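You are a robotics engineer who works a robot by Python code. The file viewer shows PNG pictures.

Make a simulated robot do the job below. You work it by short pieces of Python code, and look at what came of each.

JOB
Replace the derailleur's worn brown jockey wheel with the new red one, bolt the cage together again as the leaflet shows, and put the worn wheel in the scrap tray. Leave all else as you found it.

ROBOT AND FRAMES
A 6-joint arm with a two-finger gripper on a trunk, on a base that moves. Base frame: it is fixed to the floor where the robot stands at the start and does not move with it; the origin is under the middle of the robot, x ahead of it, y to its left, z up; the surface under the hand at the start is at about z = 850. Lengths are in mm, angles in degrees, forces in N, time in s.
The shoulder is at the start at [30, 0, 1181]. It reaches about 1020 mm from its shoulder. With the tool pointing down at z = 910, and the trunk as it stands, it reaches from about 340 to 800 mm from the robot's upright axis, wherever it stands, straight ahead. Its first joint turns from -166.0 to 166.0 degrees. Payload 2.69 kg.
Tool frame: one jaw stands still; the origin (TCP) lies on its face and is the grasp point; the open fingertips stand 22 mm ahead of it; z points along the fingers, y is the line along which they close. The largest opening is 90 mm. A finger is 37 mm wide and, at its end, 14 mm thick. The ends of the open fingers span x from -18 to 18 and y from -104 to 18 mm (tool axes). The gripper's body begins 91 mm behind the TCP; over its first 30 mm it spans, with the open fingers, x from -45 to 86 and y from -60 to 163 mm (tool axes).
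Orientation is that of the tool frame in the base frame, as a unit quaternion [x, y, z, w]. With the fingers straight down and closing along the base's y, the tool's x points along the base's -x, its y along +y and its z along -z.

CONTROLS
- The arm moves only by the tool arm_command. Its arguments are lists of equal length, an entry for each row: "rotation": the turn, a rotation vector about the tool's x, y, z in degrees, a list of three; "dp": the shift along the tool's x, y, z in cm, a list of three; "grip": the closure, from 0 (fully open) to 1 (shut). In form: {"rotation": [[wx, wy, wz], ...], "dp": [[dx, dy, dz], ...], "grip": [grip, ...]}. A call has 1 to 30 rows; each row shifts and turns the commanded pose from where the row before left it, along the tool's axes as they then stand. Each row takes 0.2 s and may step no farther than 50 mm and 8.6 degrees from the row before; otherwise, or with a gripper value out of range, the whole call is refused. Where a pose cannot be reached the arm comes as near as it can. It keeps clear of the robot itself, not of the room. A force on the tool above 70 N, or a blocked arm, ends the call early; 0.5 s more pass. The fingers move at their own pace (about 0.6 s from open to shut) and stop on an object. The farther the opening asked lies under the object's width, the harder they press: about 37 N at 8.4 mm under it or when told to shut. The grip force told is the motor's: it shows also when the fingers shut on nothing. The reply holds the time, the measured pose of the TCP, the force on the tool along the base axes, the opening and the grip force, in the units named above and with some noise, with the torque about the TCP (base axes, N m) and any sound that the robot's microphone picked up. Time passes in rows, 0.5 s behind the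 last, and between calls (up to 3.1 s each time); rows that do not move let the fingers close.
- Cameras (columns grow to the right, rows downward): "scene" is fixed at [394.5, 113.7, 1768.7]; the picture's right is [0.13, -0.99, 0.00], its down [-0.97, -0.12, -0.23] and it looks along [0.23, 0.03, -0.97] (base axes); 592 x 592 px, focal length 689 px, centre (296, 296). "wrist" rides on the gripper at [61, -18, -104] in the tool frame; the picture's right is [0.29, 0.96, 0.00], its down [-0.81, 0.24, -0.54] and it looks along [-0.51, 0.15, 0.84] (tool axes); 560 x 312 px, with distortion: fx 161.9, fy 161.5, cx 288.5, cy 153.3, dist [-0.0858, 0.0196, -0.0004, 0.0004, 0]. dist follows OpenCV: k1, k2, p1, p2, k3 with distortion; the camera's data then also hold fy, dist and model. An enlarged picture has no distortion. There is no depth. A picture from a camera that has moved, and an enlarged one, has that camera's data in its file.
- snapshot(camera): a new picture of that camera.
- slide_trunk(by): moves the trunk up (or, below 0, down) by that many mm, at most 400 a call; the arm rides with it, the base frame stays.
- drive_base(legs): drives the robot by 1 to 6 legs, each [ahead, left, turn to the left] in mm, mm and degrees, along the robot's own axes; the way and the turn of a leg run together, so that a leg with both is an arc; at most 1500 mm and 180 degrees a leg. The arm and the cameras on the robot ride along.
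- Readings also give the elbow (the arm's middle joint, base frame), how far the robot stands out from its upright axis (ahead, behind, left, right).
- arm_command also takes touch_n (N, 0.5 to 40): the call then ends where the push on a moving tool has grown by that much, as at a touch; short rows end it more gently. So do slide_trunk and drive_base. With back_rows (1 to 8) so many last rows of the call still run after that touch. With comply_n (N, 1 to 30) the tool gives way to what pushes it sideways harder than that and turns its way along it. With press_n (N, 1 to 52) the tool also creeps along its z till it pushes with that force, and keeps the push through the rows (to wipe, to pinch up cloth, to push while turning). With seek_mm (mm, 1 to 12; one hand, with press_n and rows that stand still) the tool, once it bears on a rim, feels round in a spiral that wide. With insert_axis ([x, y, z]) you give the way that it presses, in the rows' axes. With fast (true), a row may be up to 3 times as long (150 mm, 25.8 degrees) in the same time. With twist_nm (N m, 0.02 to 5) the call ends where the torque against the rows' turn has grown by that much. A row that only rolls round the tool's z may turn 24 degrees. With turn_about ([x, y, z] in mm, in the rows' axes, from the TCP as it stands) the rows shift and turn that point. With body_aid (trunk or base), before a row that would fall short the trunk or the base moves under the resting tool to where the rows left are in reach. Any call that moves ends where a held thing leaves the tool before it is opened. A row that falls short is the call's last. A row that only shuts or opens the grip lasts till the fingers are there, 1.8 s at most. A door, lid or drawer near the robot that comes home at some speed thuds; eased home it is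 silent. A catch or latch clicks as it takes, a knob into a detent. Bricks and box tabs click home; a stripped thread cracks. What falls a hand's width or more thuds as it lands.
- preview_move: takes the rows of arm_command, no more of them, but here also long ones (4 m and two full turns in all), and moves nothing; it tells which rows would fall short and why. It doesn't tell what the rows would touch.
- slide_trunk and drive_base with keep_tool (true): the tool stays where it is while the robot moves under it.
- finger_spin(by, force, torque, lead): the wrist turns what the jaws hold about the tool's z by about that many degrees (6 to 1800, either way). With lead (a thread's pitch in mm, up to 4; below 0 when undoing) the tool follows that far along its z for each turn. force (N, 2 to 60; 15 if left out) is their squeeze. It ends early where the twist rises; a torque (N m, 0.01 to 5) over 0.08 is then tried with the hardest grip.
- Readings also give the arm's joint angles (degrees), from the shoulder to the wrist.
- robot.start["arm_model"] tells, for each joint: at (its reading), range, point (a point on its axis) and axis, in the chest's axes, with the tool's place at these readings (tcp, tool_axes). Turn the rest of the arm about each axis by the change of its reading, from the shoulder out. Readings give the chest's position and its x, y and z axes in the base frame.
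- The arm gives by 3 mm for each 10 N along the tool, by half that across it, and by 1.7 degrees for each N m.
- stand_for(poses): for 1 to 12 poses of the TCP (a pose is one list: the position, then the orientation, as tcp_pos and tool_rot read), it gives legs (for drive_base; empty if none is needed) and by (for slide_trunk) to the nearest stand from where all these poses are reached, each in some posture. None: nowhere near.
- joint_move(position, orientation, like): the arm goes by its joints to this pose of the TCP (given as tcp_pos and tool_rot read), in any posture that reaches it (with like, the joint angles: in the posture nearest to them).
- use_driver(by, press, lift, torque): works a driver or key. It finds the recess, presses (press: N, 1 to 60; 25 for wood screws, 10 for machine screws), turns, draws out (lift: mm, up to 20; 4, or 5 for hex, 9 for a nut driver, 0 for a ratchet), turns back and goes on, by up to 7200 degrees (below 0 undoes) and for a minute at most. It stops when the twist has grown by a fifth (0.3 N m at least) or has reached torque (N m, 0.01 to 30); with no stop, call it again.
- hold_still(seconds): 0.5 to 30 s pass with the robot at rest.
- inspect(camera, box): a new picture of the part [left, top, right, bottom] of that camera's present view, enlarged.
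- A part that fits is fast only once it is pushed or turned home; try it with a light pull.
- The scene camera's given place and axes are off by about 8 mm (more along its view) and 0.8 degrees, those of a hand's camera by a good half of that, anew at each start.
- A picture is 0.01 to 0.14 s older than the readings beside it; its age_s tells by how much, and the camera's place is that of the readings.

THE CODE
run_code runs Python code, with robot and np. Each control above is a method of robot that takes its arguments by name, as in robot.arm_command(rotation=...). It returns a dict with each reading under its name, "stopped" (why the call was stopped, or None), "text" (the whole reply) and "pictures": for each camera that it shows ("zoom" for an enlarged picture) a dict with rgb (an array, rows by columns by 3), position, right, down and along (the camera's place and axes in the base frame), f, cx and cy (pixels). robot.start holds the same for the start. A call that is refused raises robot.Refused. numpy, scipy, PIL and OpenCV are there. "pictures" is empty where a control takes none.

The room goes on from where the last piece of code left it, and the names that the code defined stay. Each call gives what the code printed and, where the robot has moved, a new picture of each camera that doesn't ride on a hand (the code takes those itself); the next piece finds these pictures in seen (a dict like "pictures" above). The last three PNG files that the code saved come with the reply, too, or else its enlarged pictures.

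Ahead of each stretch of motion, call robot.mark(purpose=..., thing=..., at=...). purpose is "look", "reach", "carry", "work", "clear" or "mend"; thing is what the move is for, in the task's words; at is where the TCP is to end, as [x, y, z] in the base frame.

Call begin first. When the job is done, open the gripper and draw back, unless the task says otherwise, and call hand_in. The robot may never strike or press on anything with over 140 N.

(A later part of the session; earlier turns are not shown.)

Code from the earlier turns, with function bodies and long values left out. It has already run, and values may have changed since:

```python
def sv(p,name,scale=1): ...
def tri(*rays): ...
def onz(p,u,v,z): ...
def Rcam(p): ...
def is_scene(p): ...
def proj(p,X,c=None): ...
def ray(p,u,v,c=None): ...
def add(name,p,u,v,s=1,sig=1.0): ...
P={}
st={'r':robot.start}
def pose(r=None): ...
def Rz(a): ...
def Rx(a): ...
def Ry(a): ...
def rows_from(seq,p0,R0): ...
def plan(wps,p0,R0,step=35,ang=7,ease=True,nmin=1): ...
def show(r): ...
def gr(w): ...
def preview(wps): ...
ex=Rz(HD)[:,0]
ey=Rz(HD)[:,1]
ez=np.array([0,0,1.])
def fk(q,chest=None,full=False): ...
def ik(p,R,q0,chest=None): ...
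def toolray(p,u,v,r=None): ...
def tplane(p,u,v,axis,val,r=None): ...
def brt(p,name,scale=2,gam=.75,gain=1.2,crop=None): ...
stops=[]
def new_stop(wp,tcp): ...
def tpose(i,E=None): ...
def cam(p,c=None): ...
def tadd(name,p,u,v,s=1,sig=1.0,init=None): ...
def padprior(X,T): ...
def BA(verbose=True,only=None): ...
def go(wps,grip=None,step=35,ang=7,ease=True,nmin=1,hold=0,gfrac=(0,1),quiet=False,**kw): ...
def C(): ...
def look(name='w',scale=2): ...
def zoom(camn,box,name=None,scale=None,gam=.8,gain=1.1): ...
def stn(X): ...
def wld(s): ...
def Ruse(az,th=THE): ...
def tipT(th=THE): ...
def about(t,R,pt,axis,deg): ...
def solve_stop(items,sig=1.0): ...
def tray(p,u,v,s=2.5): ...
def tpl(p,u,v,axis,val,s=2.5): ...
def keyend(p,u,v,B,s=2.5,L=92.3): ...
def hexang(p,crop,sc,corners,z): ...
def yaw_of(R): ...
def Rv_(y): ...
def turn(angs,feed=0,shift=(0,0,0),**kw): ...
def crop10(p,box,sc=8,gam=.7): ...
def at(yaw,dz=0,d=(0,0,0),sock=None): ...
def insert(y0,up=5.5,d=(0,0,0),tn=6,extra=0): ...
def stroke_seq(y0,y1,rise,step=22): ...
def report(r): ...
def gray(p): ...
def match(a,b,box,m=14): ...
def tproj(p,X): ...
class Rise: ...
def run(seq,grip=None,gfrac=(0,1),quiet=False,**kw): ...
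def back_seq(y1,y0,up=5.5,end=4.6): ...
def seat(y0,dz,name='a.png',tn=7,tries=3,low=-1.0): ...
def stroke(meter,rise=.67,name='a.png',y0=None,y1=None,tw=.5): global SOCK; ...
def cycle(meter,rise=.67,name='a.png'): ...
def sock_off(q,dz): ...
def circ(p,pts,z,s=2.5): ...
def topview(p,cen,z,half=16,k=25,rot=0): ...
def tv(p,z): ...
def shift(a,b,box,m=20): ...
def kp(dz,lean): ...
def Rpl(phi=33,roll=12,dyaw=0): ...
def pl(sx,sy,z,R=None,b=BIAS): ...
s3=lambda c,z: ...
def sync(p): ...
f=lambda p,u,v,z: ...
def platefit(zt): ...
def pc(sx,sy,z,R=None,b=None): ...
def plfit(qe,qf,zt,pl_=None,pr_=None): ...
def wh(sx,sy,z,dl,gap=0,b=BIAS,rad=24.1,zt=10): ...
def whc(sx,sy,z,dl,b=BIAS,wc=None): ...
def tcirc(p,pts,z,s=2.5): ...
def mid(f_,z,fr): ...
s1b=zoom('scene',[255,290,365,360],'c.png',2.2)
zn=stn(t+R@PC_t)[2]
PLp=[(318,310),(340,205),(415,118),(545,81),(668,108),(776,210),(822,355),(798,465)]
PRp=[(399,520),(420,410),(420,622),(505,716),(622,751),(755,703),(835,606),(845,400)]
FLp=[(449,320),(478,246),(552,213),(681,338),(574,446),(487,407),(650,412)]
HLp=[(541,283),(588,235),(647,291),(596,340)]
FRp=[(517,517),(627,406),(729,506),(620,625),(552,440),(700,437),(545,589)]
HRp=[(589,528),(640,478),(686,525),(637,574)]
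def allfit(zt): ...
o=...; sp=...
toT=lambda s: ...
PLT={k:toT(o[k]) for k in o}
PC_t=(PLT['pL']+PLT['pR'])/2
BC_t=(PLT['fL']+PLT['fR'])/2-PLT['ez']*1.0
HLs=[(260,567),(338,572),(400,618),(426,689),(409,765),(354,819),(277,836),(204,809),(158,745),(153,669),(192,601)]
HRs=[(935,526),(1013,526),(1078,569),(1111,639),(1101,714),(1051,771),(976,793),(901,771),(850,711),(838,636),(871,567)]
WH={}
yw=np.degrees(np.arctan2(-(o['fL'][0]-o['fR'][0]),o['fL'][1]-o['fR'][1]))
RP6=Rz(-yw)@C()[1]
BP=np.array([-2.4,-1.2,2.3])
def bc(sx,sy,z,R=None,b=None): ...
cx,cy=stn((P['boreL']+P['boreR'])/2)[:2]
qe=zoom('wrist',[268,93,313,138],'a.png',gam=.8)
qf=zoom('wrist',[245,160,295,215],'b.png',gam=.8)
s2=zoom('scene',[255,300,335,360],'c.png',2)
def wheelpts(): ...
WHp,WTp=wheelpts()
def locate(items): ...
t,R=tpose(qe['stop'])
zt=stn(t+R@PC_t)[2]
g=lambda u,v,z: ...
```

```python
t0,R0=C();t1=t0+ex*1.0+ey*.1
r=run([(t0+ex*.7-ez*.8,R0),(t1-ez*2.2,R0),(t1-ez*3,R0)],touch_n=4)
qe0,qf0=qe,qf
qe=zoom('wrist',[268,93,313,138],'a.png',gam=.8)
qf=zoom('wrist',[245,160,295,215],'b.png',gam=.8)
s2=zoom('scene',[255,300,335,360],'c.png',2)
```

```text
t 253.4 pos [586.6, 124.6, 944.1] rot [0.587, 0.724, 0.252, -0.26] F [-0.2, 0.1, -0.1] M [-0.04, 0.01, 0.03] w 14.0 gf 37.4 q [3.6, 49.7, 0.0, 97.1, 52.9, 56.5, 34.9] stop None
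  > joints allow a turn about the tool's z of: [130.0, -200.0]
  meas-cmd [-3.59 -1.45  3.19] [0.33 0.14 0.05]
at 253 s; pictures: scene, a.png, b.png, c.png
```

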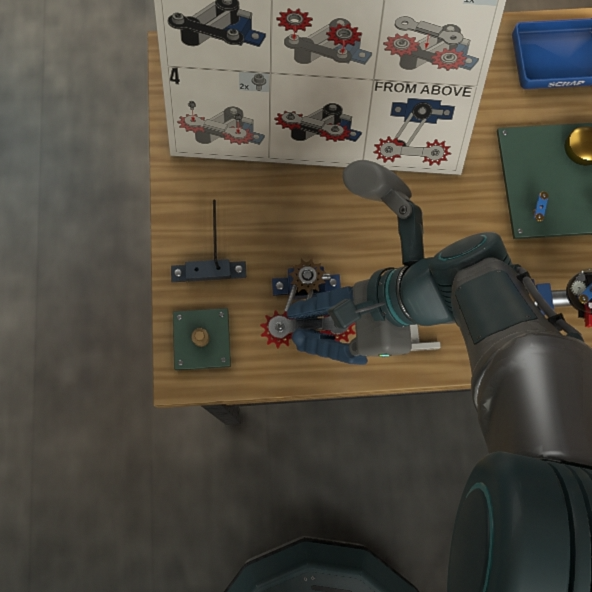

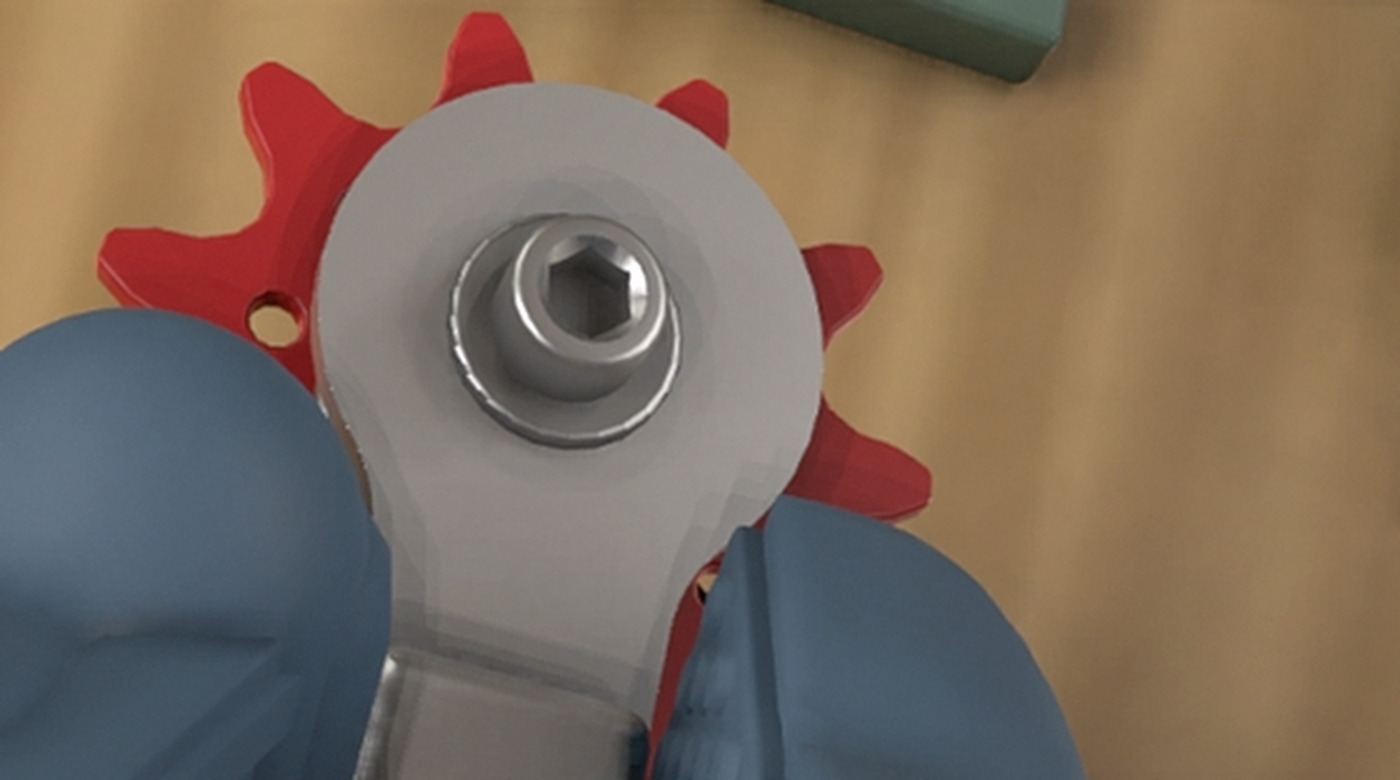

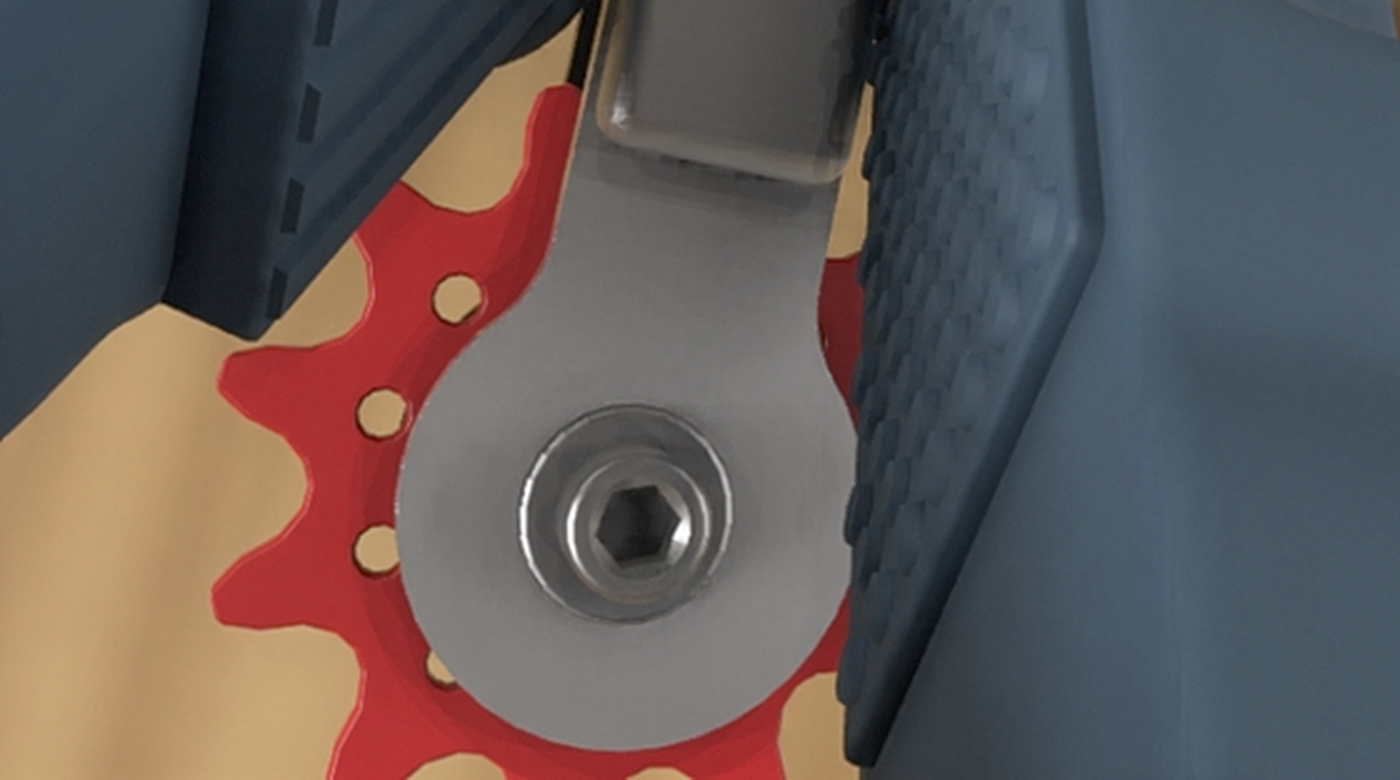

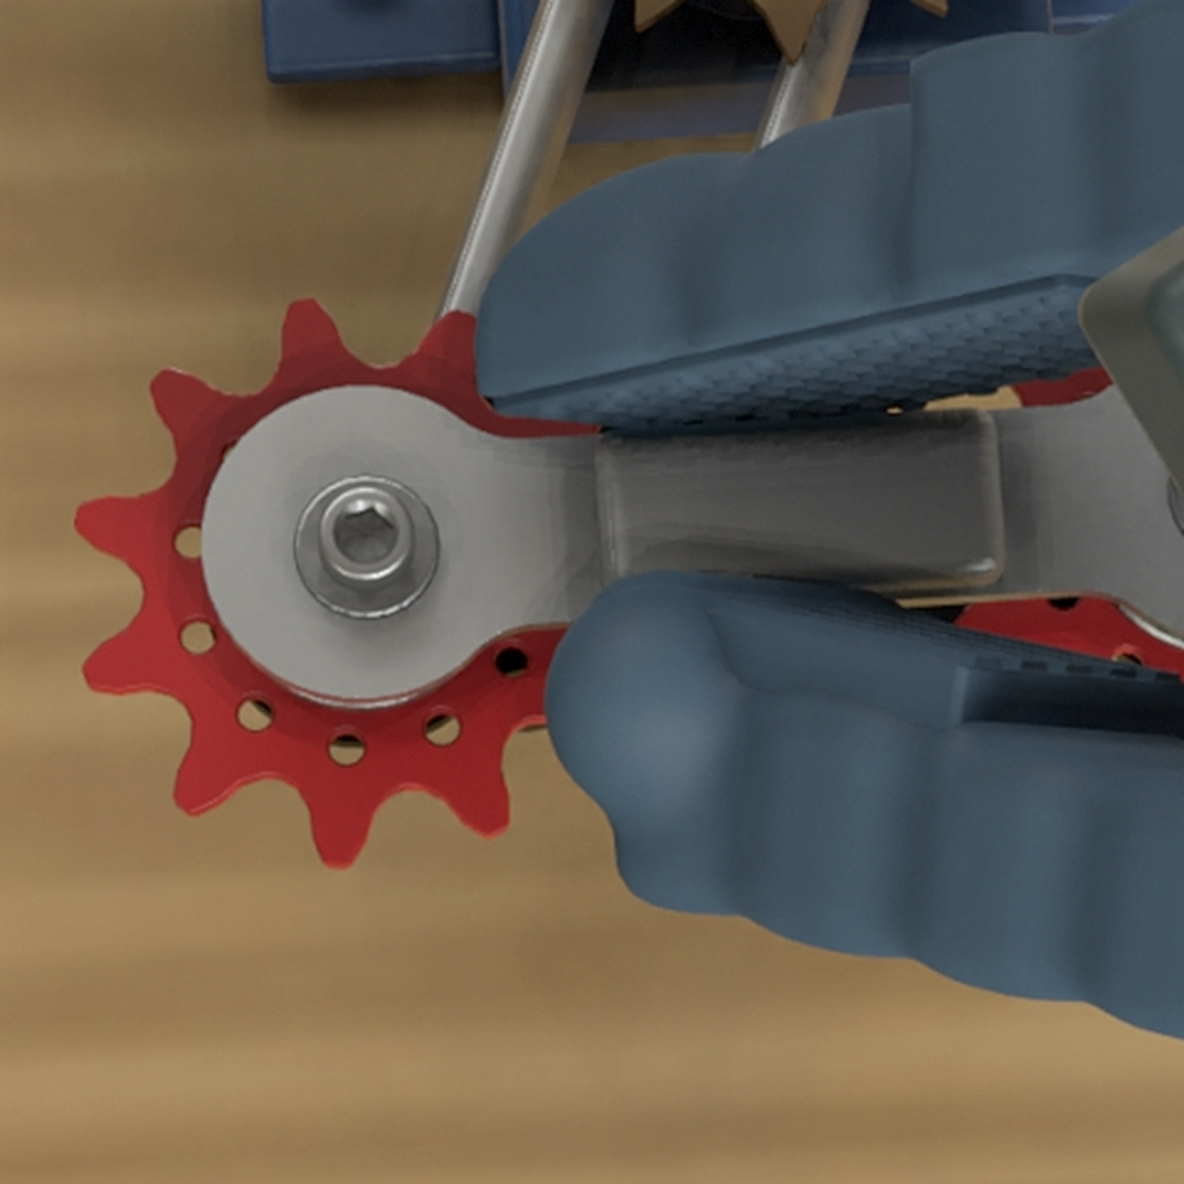

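```python
of=locate([('h',qf,457,298),('h',qf,382,413),('h',qf,379,550),('t',qf,222,373),('t',qf,213,603),('t',qe,258,68),('t',qe,482,13),('t',qe,104,247),('t',qe,876,261),('t',qe,713,85),('h',qe,275,322)])
t,R=tpose(qe['stop']);zt=stn(t+R@PC_t)[2]
g=lambda u,v,z:stn(onz(s2,u/2,v/2,z))
print('scene flange L - bore',g(366,547,zt+1)-stn(P['boreL']))
def bshift(qa_,qb_,box):
    a,b=gray(qa_),gray(qb_);return match(a,b,box,12)
print(bshift(qe0,qe,(178,85,275,180)),bshift(qf0,qf,(205,160,295,252)))
```

```text
stop 104 e [-0.69  0.16  0.84  0.01  0.01  0.07] res [ 0.6 -0.3  0.4 -0.3  0.6 -0.4 -0.4 -0.6  0.4  1.6 -1.1  0.   0.8 -0.5 -1.1 -0.8  0.6 -0.   0.2  0.2 -0.8  0.8]
L bolt [-0.65 -0.82 10.4 ] plate [-0.   -0.16 10.4 ]
R bolt [-0.68 -0.73 10.36] plate [-0.02 -0.19 10.36]
t-cmd [-4.29 -2.62  3.47]
scene flange L - bore [-0.75 -0.68 11.38]
(array([0., 0.]), 1.0) (array([ 1.2, -0.4]), 0.99)
at 253 s; pictures: none, as the robot has not moved
```

```python
FE=[('h',1,457,298),('h',1,382,413),('t',1,222,373),('t',1,213,603),('t',0,258,68),('t',0,104,247),('t',0,876,261)]
PREV=[qe,qf];PREF=[qe0,qf0]
def track(show_=True):
    global FE,PREV
    q=[zoom('wrist',[268,93,313,138],'a.png',gam=.8),zoom('wrist',[245,160,295,215],'b.png',gam=.8)]
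    new=[]
    for kind,i,u,v in FE:
        x,y=int(round(u/2.5)),int(round(v/2.5));h=11
        if y-h-14<0:
            a=np.pad(gray(PREV[i]),30,mode='edge');b=np.pad(gray(q[i]),30,mode='edge');d,sc=match(a,b,(x-h+30,y-h+30,x+h+30,y+h+30),14)
        else:d,sc=match(gray(PREV[i]),gray(q[i]),(x-h,y-h,x+h,y+h),14)
        if sc>.8:new.append((kind,i,u+d[0]*2.5,v+d[1]*2.5))
    FE=new;PREV=q
    o=locate([(k,q[i],u,v) for k,i,u,v in FE])
    print('bolt shifts px L',bshift(PREF[0],q[0],(178,85,275,180)),'R',bshift(PREF[1],q[1],(205,160,295,252)))
    return o
t0,R0=C();t1=t0+ex*.7+ey*.9
r=run([(t1,R0),(t1-ez*.3,R0)],touch_n=4,quiet=True)
of=track()
```

```text
stop 105 e [-0.98 -0.72  0.93 -0.01  0.01  0.04] res [ 0.4 -0.3  0.1 -0.2 -0.4 -0.7  0.5  1.6 -0.9  0.2 -0.9 -0.8  1.   0.3]
L bolt [0.42 0.19 8.86] plate [1.07 0.86 8.86]
R bolt [0.45 0.29 8.94] plate [1.11 0.82 8.93]
t-cmd [-3.89 -2.39  2.28]
bolt shifts px L (array([0., 0.]), 1.0) R (array([ 1. , -0.2]), 0.99)
at 254 s; pictures: scene, a.png, b.png
```

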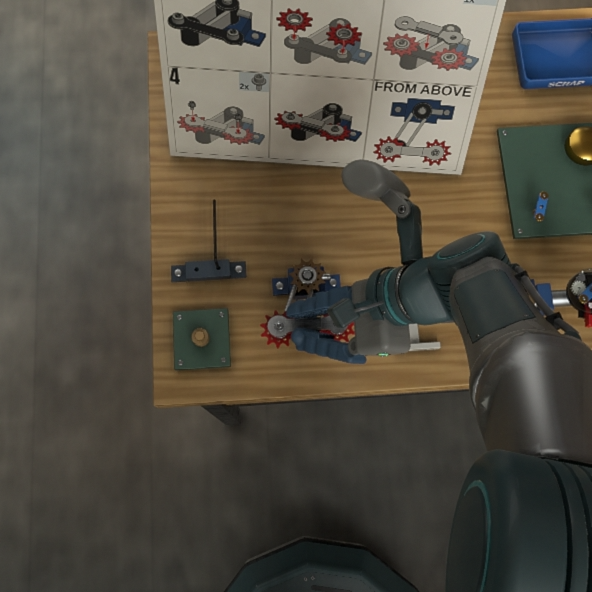

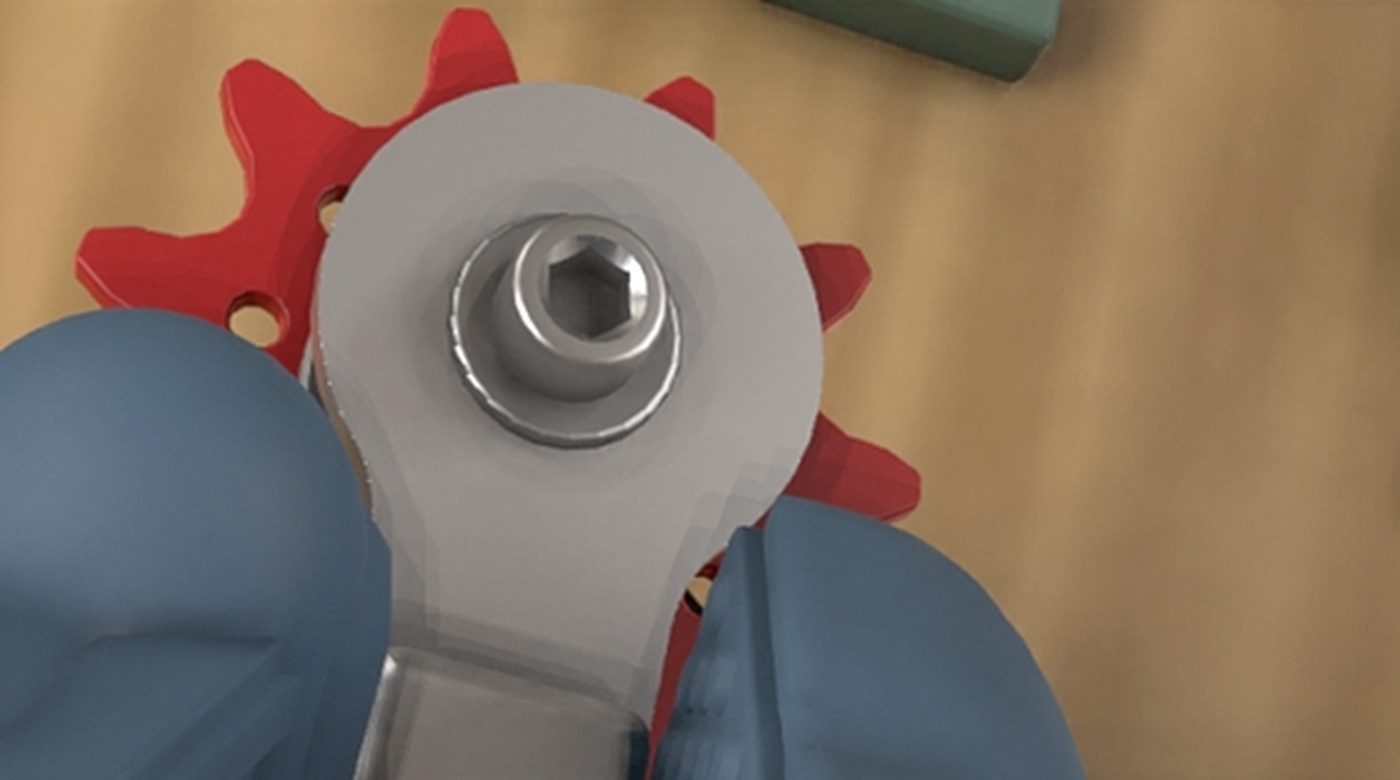

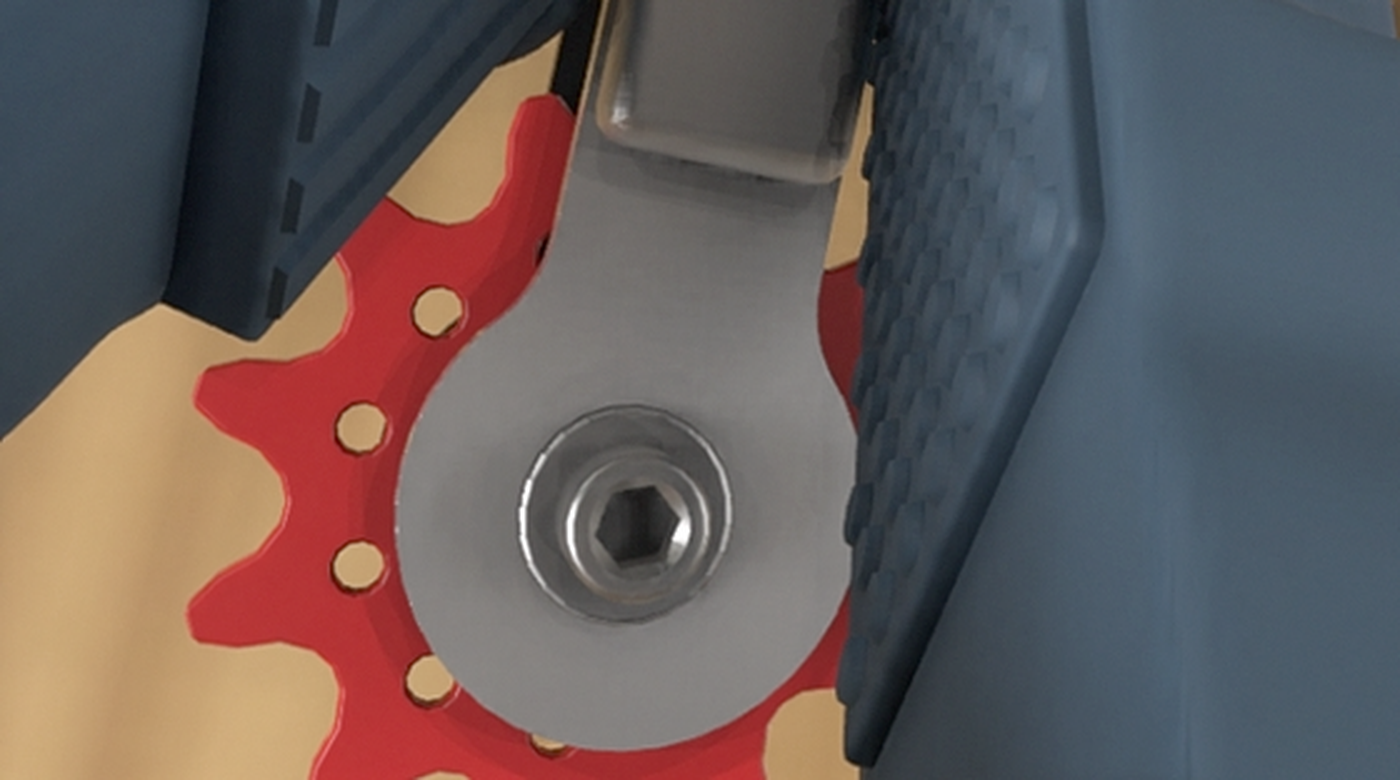

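```python
t0,R0=C();t1=t0-ex*.4+ey*.1
r=run([(t1-ez*1,R0),(t1-ez*2,R0),(t1-ez*2.8,R0)],touch_n=4,quiet=True)
of=track()
```

```text
Traceback (most recent call last):
  File "code43", line 9, in f
    r+=list((proj(p,X,{**cal,'E':E})-[u/s,v/s])/sig)
             ~~~~^^^^^^^^^^^^^^^^^^^
  File "code7", line 12, in proj
    o,R=cam(p,c);q=(np.asarray(X,float)-o)@R
        ~~~^^^^^
  File "code21", line 17, in cam
    t,Rt=tpose(p['stop'],c.get('E'));o,R,d=t+Rt@MP,Rt@MR,c['w']
         ~~~~~^^^^^^^^^^^^^^^^^^^^^^
  File "code21", line 11, in tpose
    s=stops[i];e=s['e'] if E is None else E[i]
                                          ~^^^
KeyError: 106
at 255 s; pictures: scene, a.png, b.png
```

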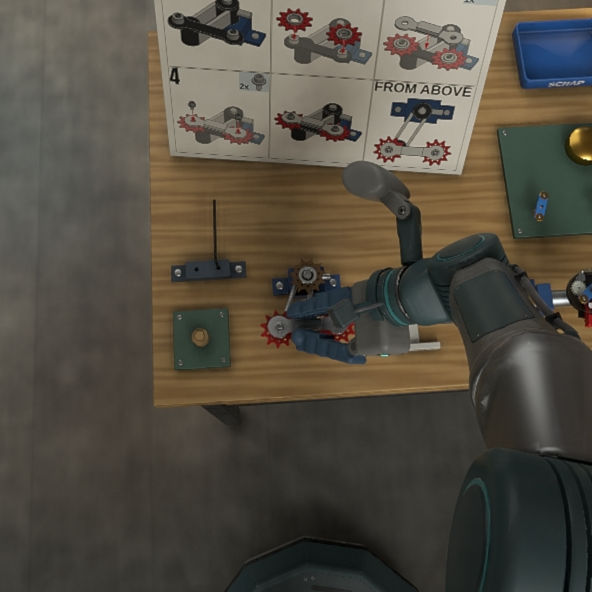

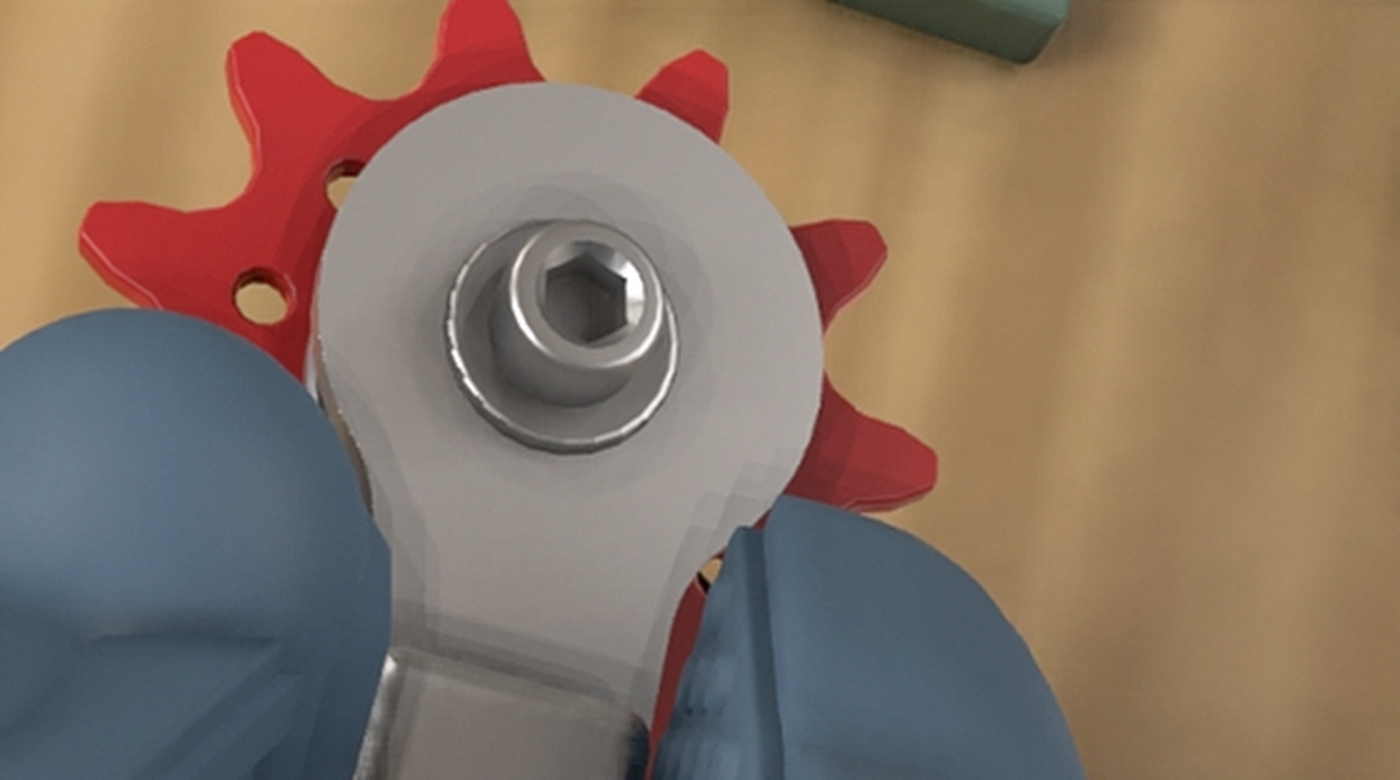

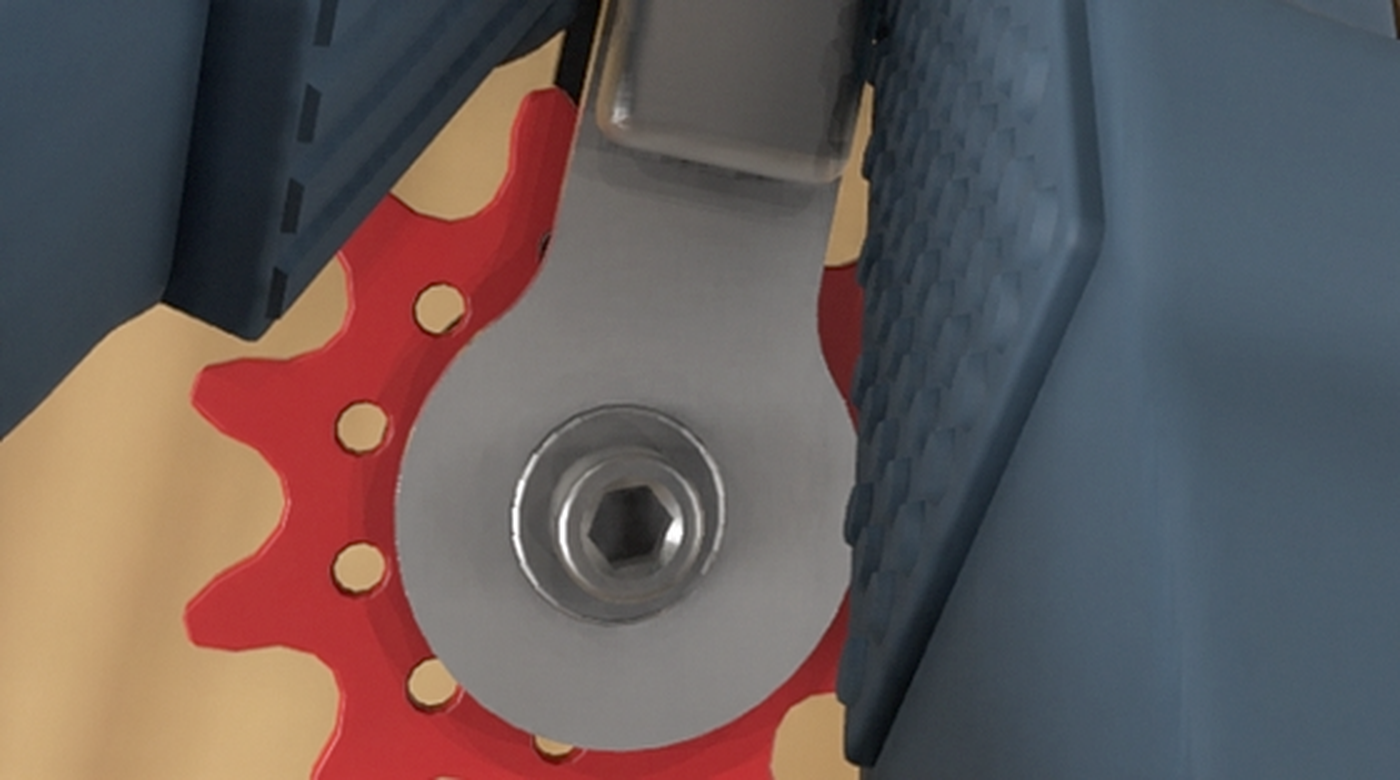

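```python
_z=zoom
def zoom(camn,box,name=None,scale=None,gam=.8,gain=1.1):
    p=robot.inspect(camera=camn,box=[int(round(b)) for b in box])['pictures']['zoom']
    if camn=='wrist' and (np.abs(np.array(p['position'])-stops[-1]['key']).max()>.25 or stops[-1].get('time')!=st['r']['time_s']):
        new_stop(p,pose());stops[-1]['time']=st['r']['time_s']
    p['stop']=len(stops)-1
    if name:brt(p,name,scale or (2.5 if camn=='wrist' else 1.5),gam,gain)
    return p
of=track()
```

```text
stop 108 e [ 0.11 -0.9   0.91 -0.01  0.    0.03] res [ 0.4 -0.3  0.2 -0.1 -0.4 -0.7  0.4  1.7 -0.7  0.2 -0.7 -0.8  1.   0.5]
L bolt [ 0.45 -0.11  6.12] plate [1.09 0.56 6.12]
R bolt [ 0.46 -0.02  6.1 ] plate [1.12 0.52 6.1 ]
t-cmd [-3.41 -2.72  2.29]
bolt shifts px L (array([-1.2,  2. ]), 0.99) R (array([-1.8, -0.4]), 0.98)
at 255 s; pictures: a.png, b.png
```

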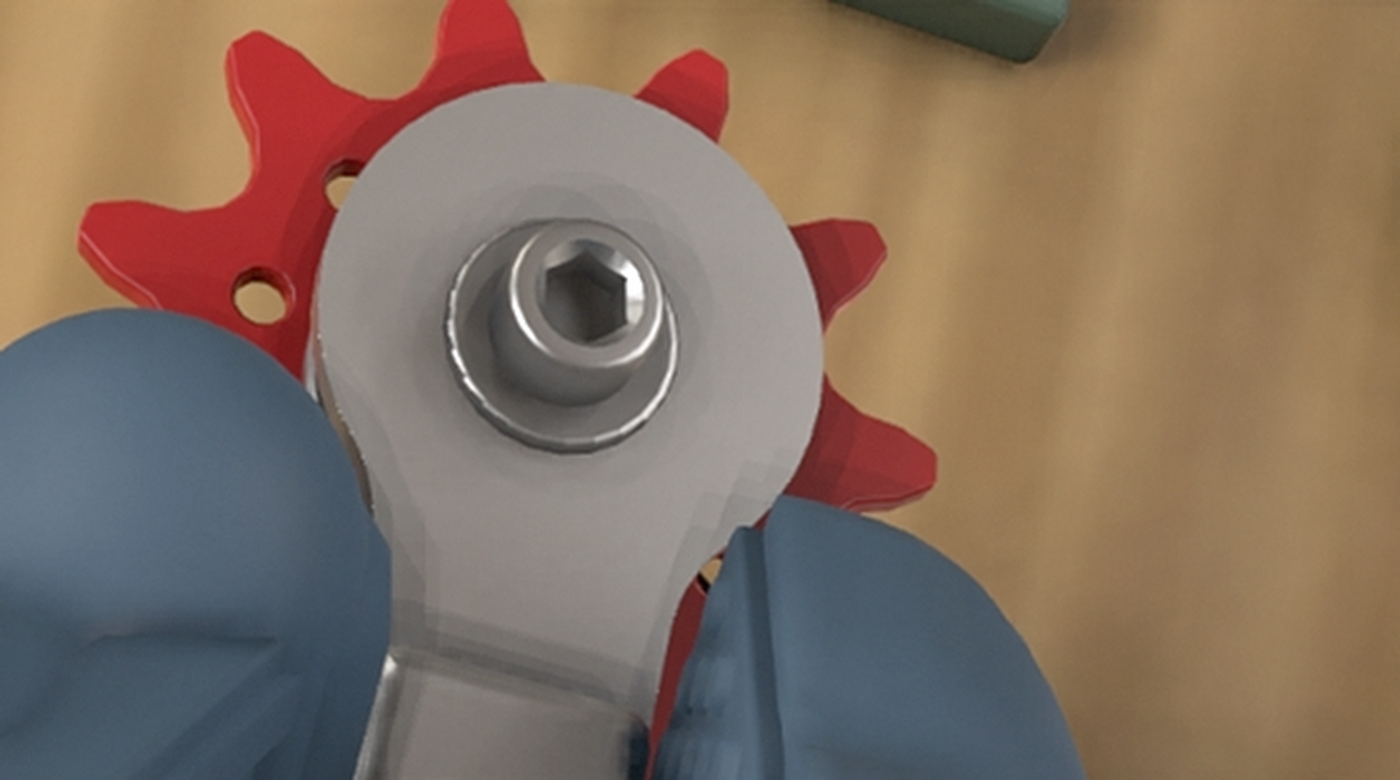

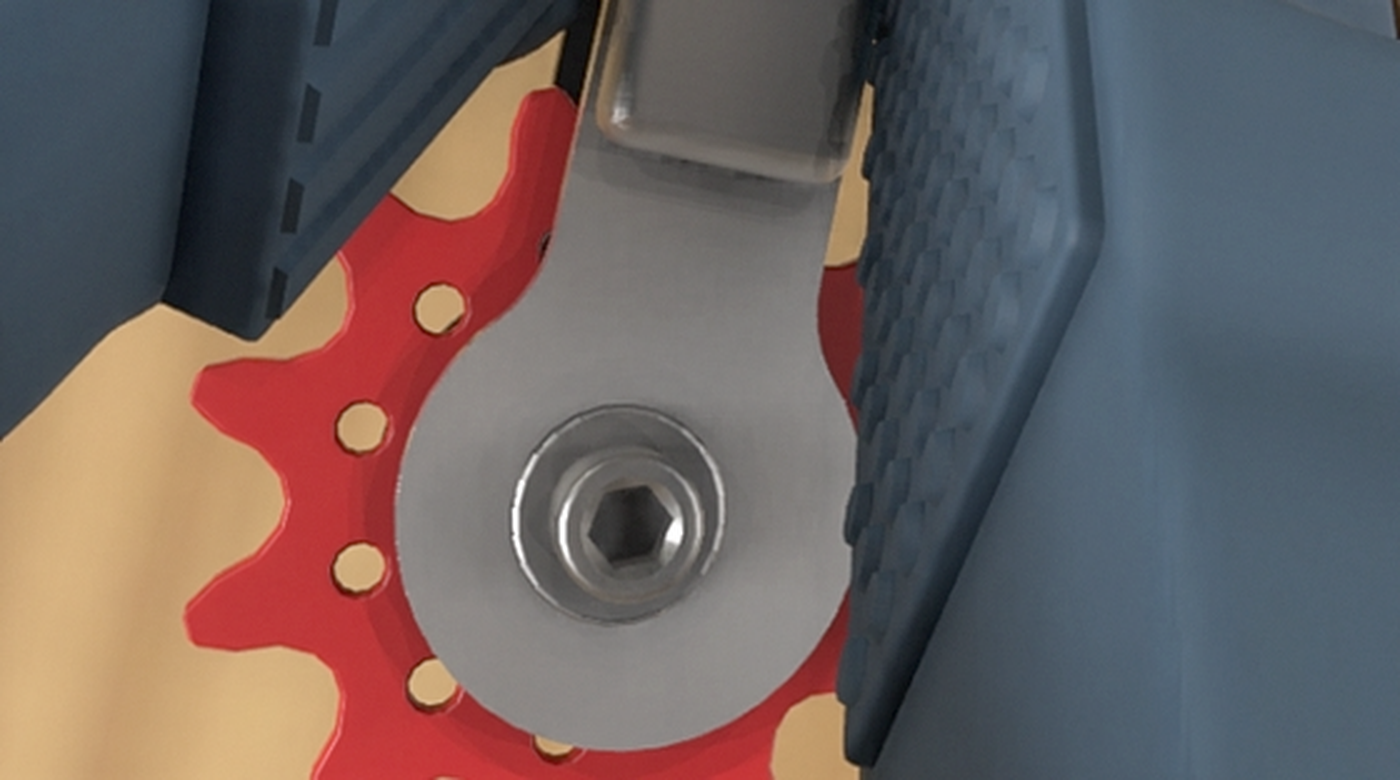

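```python
t0,R0=C();t1=t0-ex*1.15-ey*.25
r=run([((t0+t1)/2-ez*1,R0),(t1-ez*2,R0),(t1-ez*2.6,R0)],touch_n=4,quiet=True)
of=track()
```

```text
stop 109 e [-0.96 -0.5   1.08 -0.01  0.01  0.02] res [ 0.4 -0.4  0.2 -0.2 -0.5 -0.8  0.3  1.7 -0.8  0.1 -0.7 -1.1  0.8  0.7]
L bolt [-0.13 -0.29  3.12] plate [0.52 0.38 3.12]
R bolt [-0.11 -0.19  3.13] plate [0.55 0.34 3.13]
t-cmd [-2.89 -2.53  1.92]
bolt shifts px L (array([ 2.6, -3.4]), 0.96) R (array([ 2.8, -0.6]), 0.95)
at 256 s; pictures: scene, a.png, b.png
```

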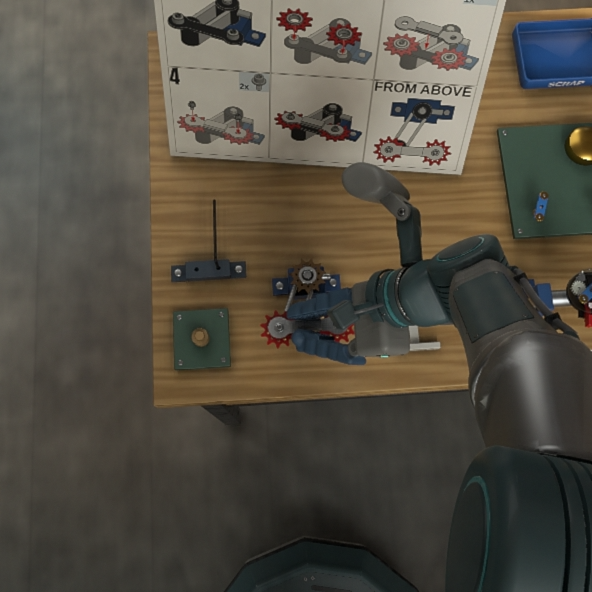

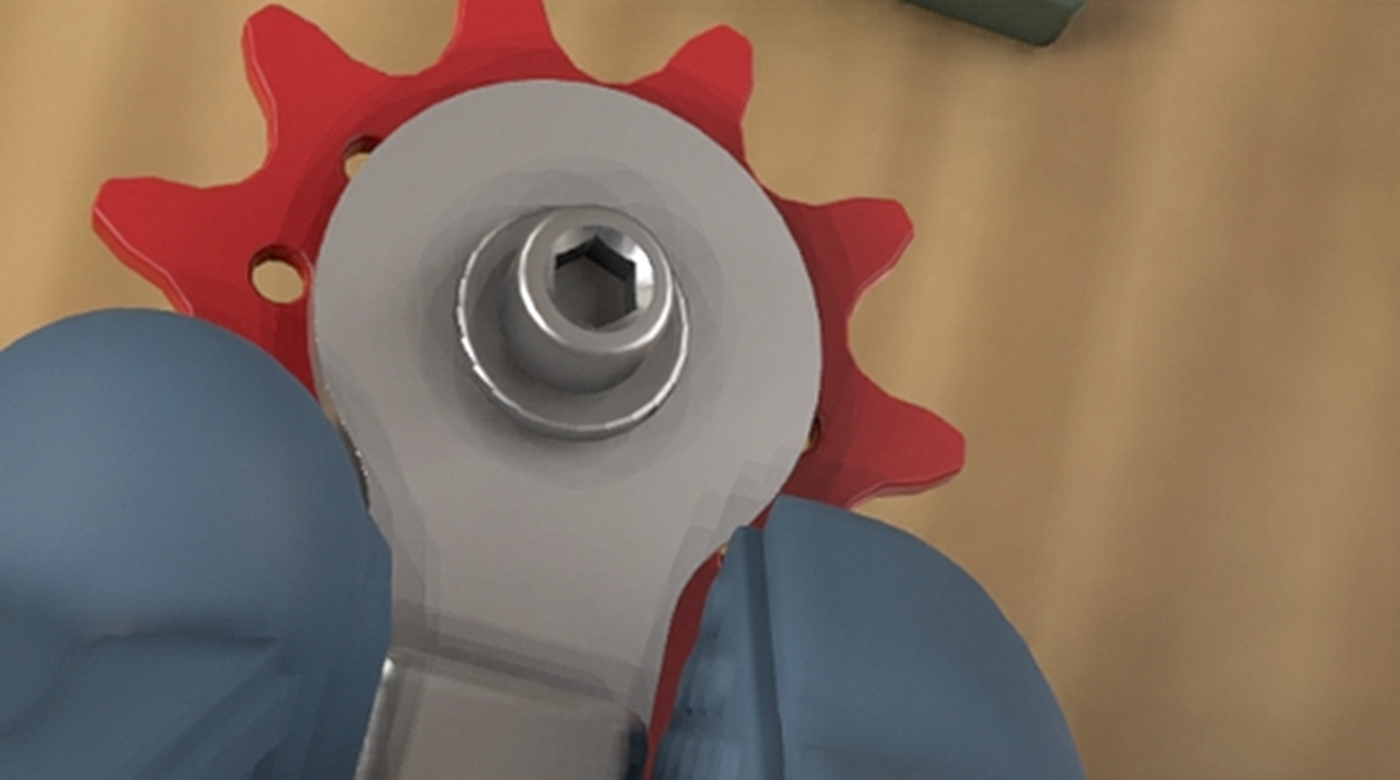

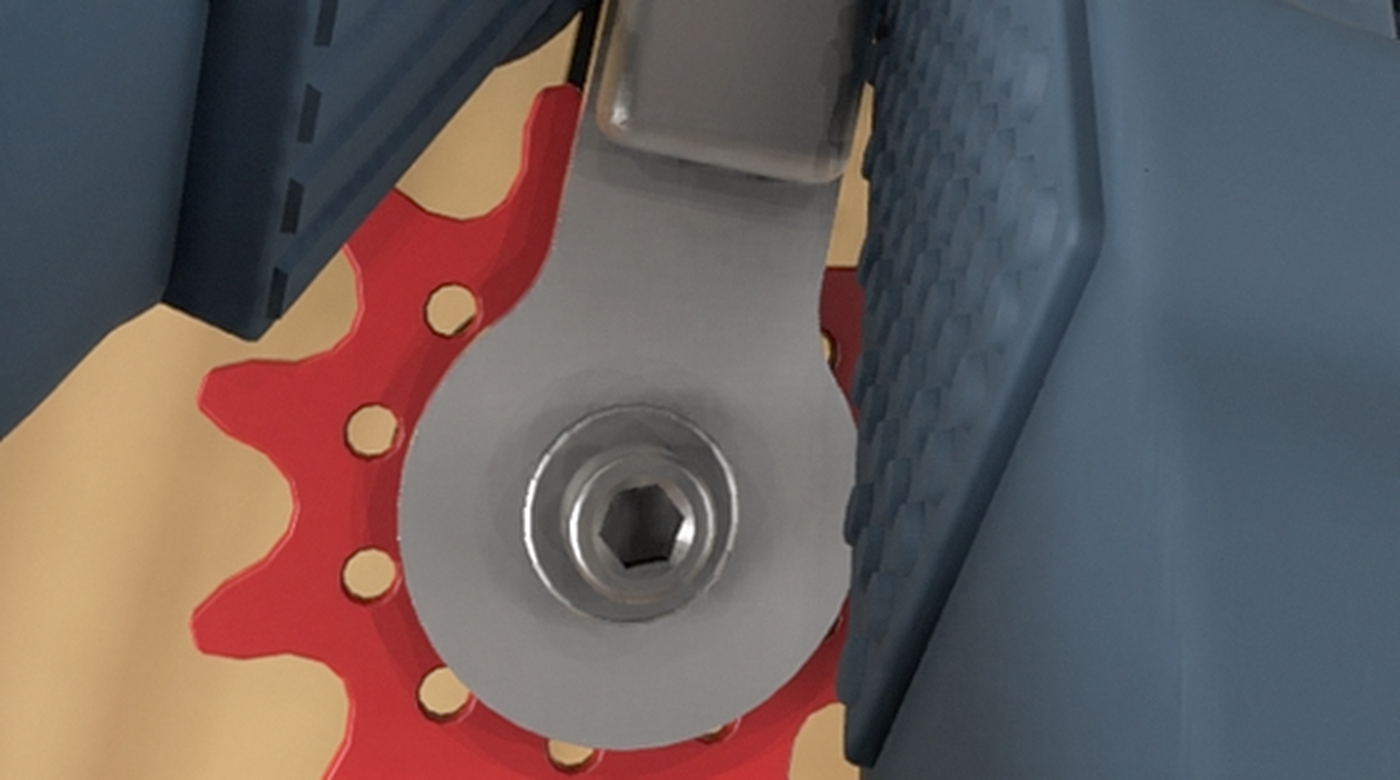

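```python
t0,R0=C();t1=t0-ex*.6-ey*.2
r=run([(t1-ez*z,R0) for z in (.3,1.2,2.2,3.0,3.8,4.6,5.4)],touch_n=4)
of=track()
```

```text
t 257.5 pos [587.7, 124.7, 935.6] rot [0.588, 0.723, 0.253, -0.261] F [1.5, 0.5, 0.9] M [0.04, -0.06, -0.01] w 14.0 gf 37.2 q [3.6, 50.6, 0.0, 97.0, 53.3, 56.1, 34.2] stop stopped in row 5: the force on the tool changed by as much as was asked; the commanded pose now lies on the row's line, as far along as the tool got
  > joints allow a turn about the tool's z of: [130.0, -200.0] | stopped in row 5: the force on the tool changed by as much as was asked; the commanded pose now lies on the row's line, as far along as the tool got
  meas-cmd [-0.96 -1.6   2.19] [ 0.48  0.22 -0.1 ]
stop 110 e [-1.33  0.16  1.04 -0.    0.02  0.03] res [ 0.5 -0.5  0.3 -0.4 -0.6 -0.5  0.3  1.5 -1.2 -0.9  0.4  0.4]
L bolt [-0.9  -0.68  2.58] plate [-0.25 -0.01  2.58]
R bolt [-0.95 -0.59  2.56] plate [-0.29 -0.05  2.56]
t-cmd [-3.03 -2.77  3.16]
bolt shifts px L (array([10.8, -6.2]), 0.94) R (array([10. , -1.8]), 0.95)
at 258 s; pictures: scene, a.png, b.png
```

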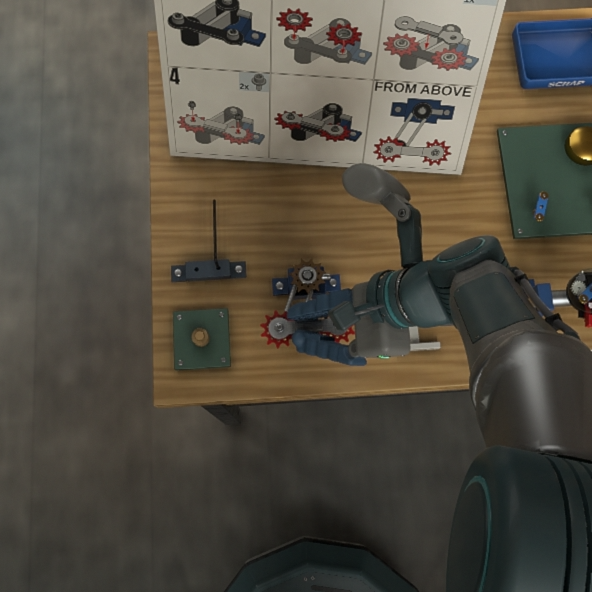

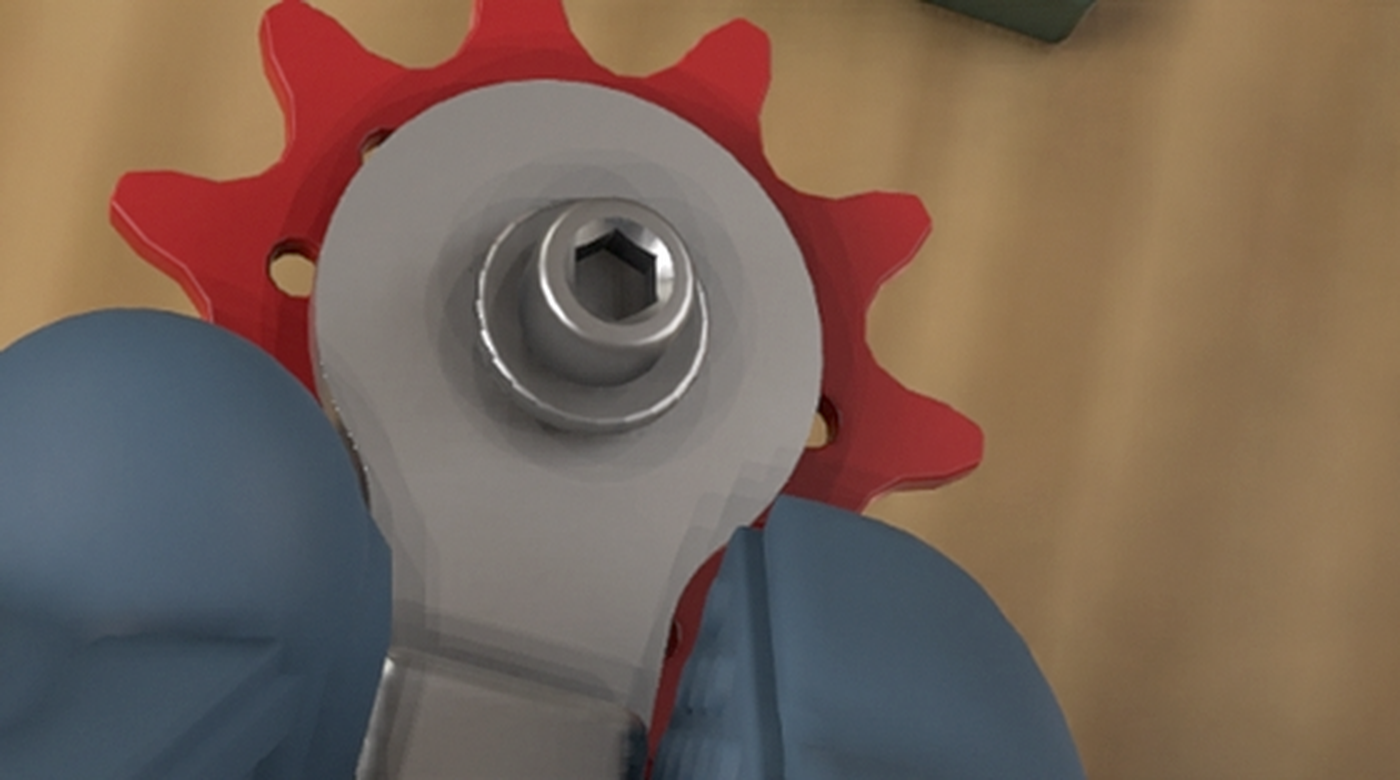

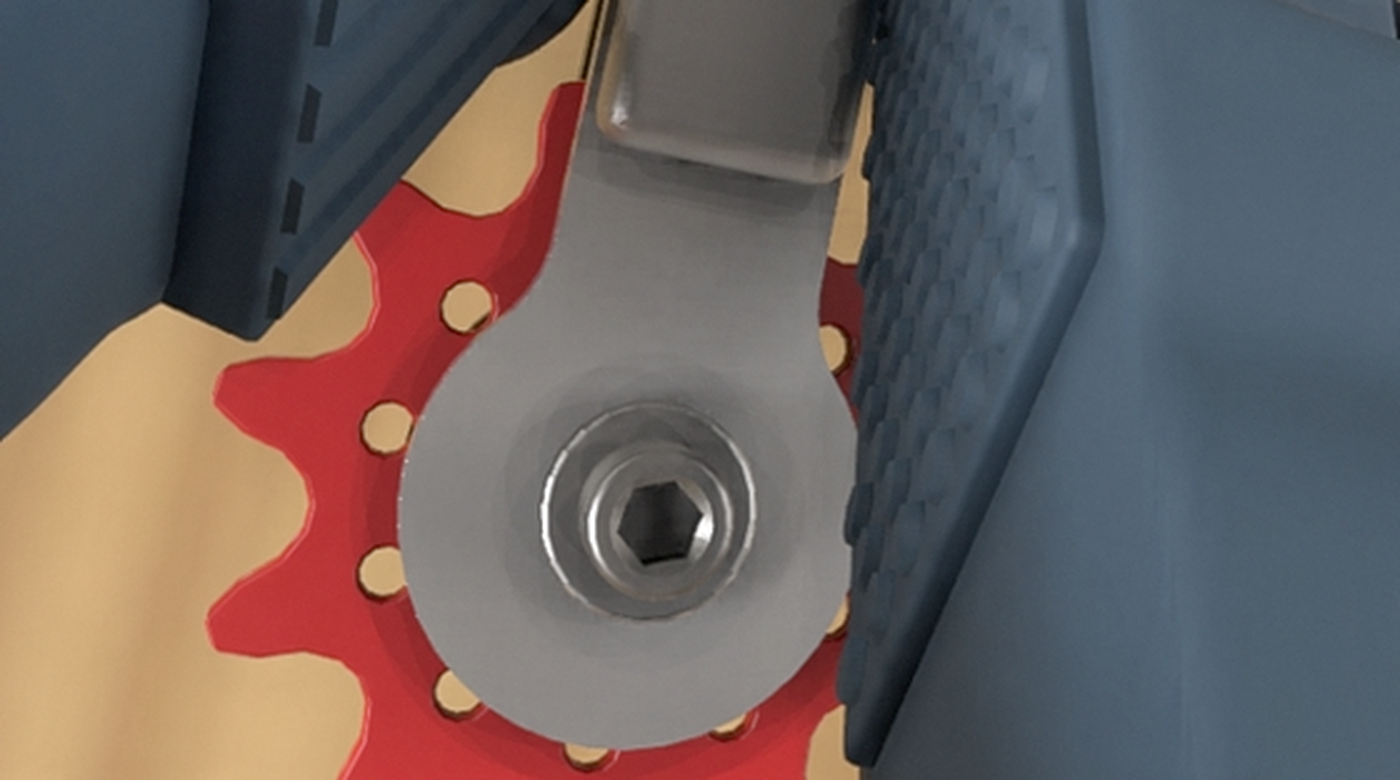

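```python
t0,R0=C();t1=t0+ex*.55+ey*.15
r=run([(t1+ez*.1,R0)]+[(t1-ez*z,R0) for z in (.6,1.4,2.2,3.0,3.8,4.6)],touch_n=6)
of=track()
```

```text
t 259.3 pos [587.3, 124.8, 933.9] rot [0.587, 0.724, 0.252, -0.259] F [-0.2, 0.4, 0.8] M [0.02, 0.02, 0.01] w 14.0 gf 37.1 q [3.5, 50.7, 0.0, 96.9, 53.2, 55.9, 34.2] stop stopped in row 6: the force on the tool changed by as much as was asked; the commanded pose now lies on the row's line, as far along as the tool got
  > joints allow a turn about the tool's z of: [130.0, -200.0] | stopped in row 6: the force on the tool changed by as much as was asked; the commanded pose now lies on the row's line, as far along as the tool got
  meas-cmd [-1.87 -1.75  2.21] [0.26 0.06 0.02]
stop 111 e [-1.64 -0.25 -0.09 -0.01  0.02  0.04] res [ 0.4 -0.6  0.3 -0.4 -0.4 -0.6  0.5  1.2 -1.4 -0.7 -0.1  0.8]
L bolt [-0.66 -0.95  1.21] plate [-0.01 -0.29  1.21]
R bolt [-0.75 -0.86  1.5 ] plate [-0.09 -0.32  1.5 ]
t-cmd [-3.3  -3.2   3.67]
bolt shifts px L (array([ 12., -12.]), 0.85) R (array([ 9.6, -2.8]), 0.9)
at 259 s; pictures: scene, a.png, b.png
```

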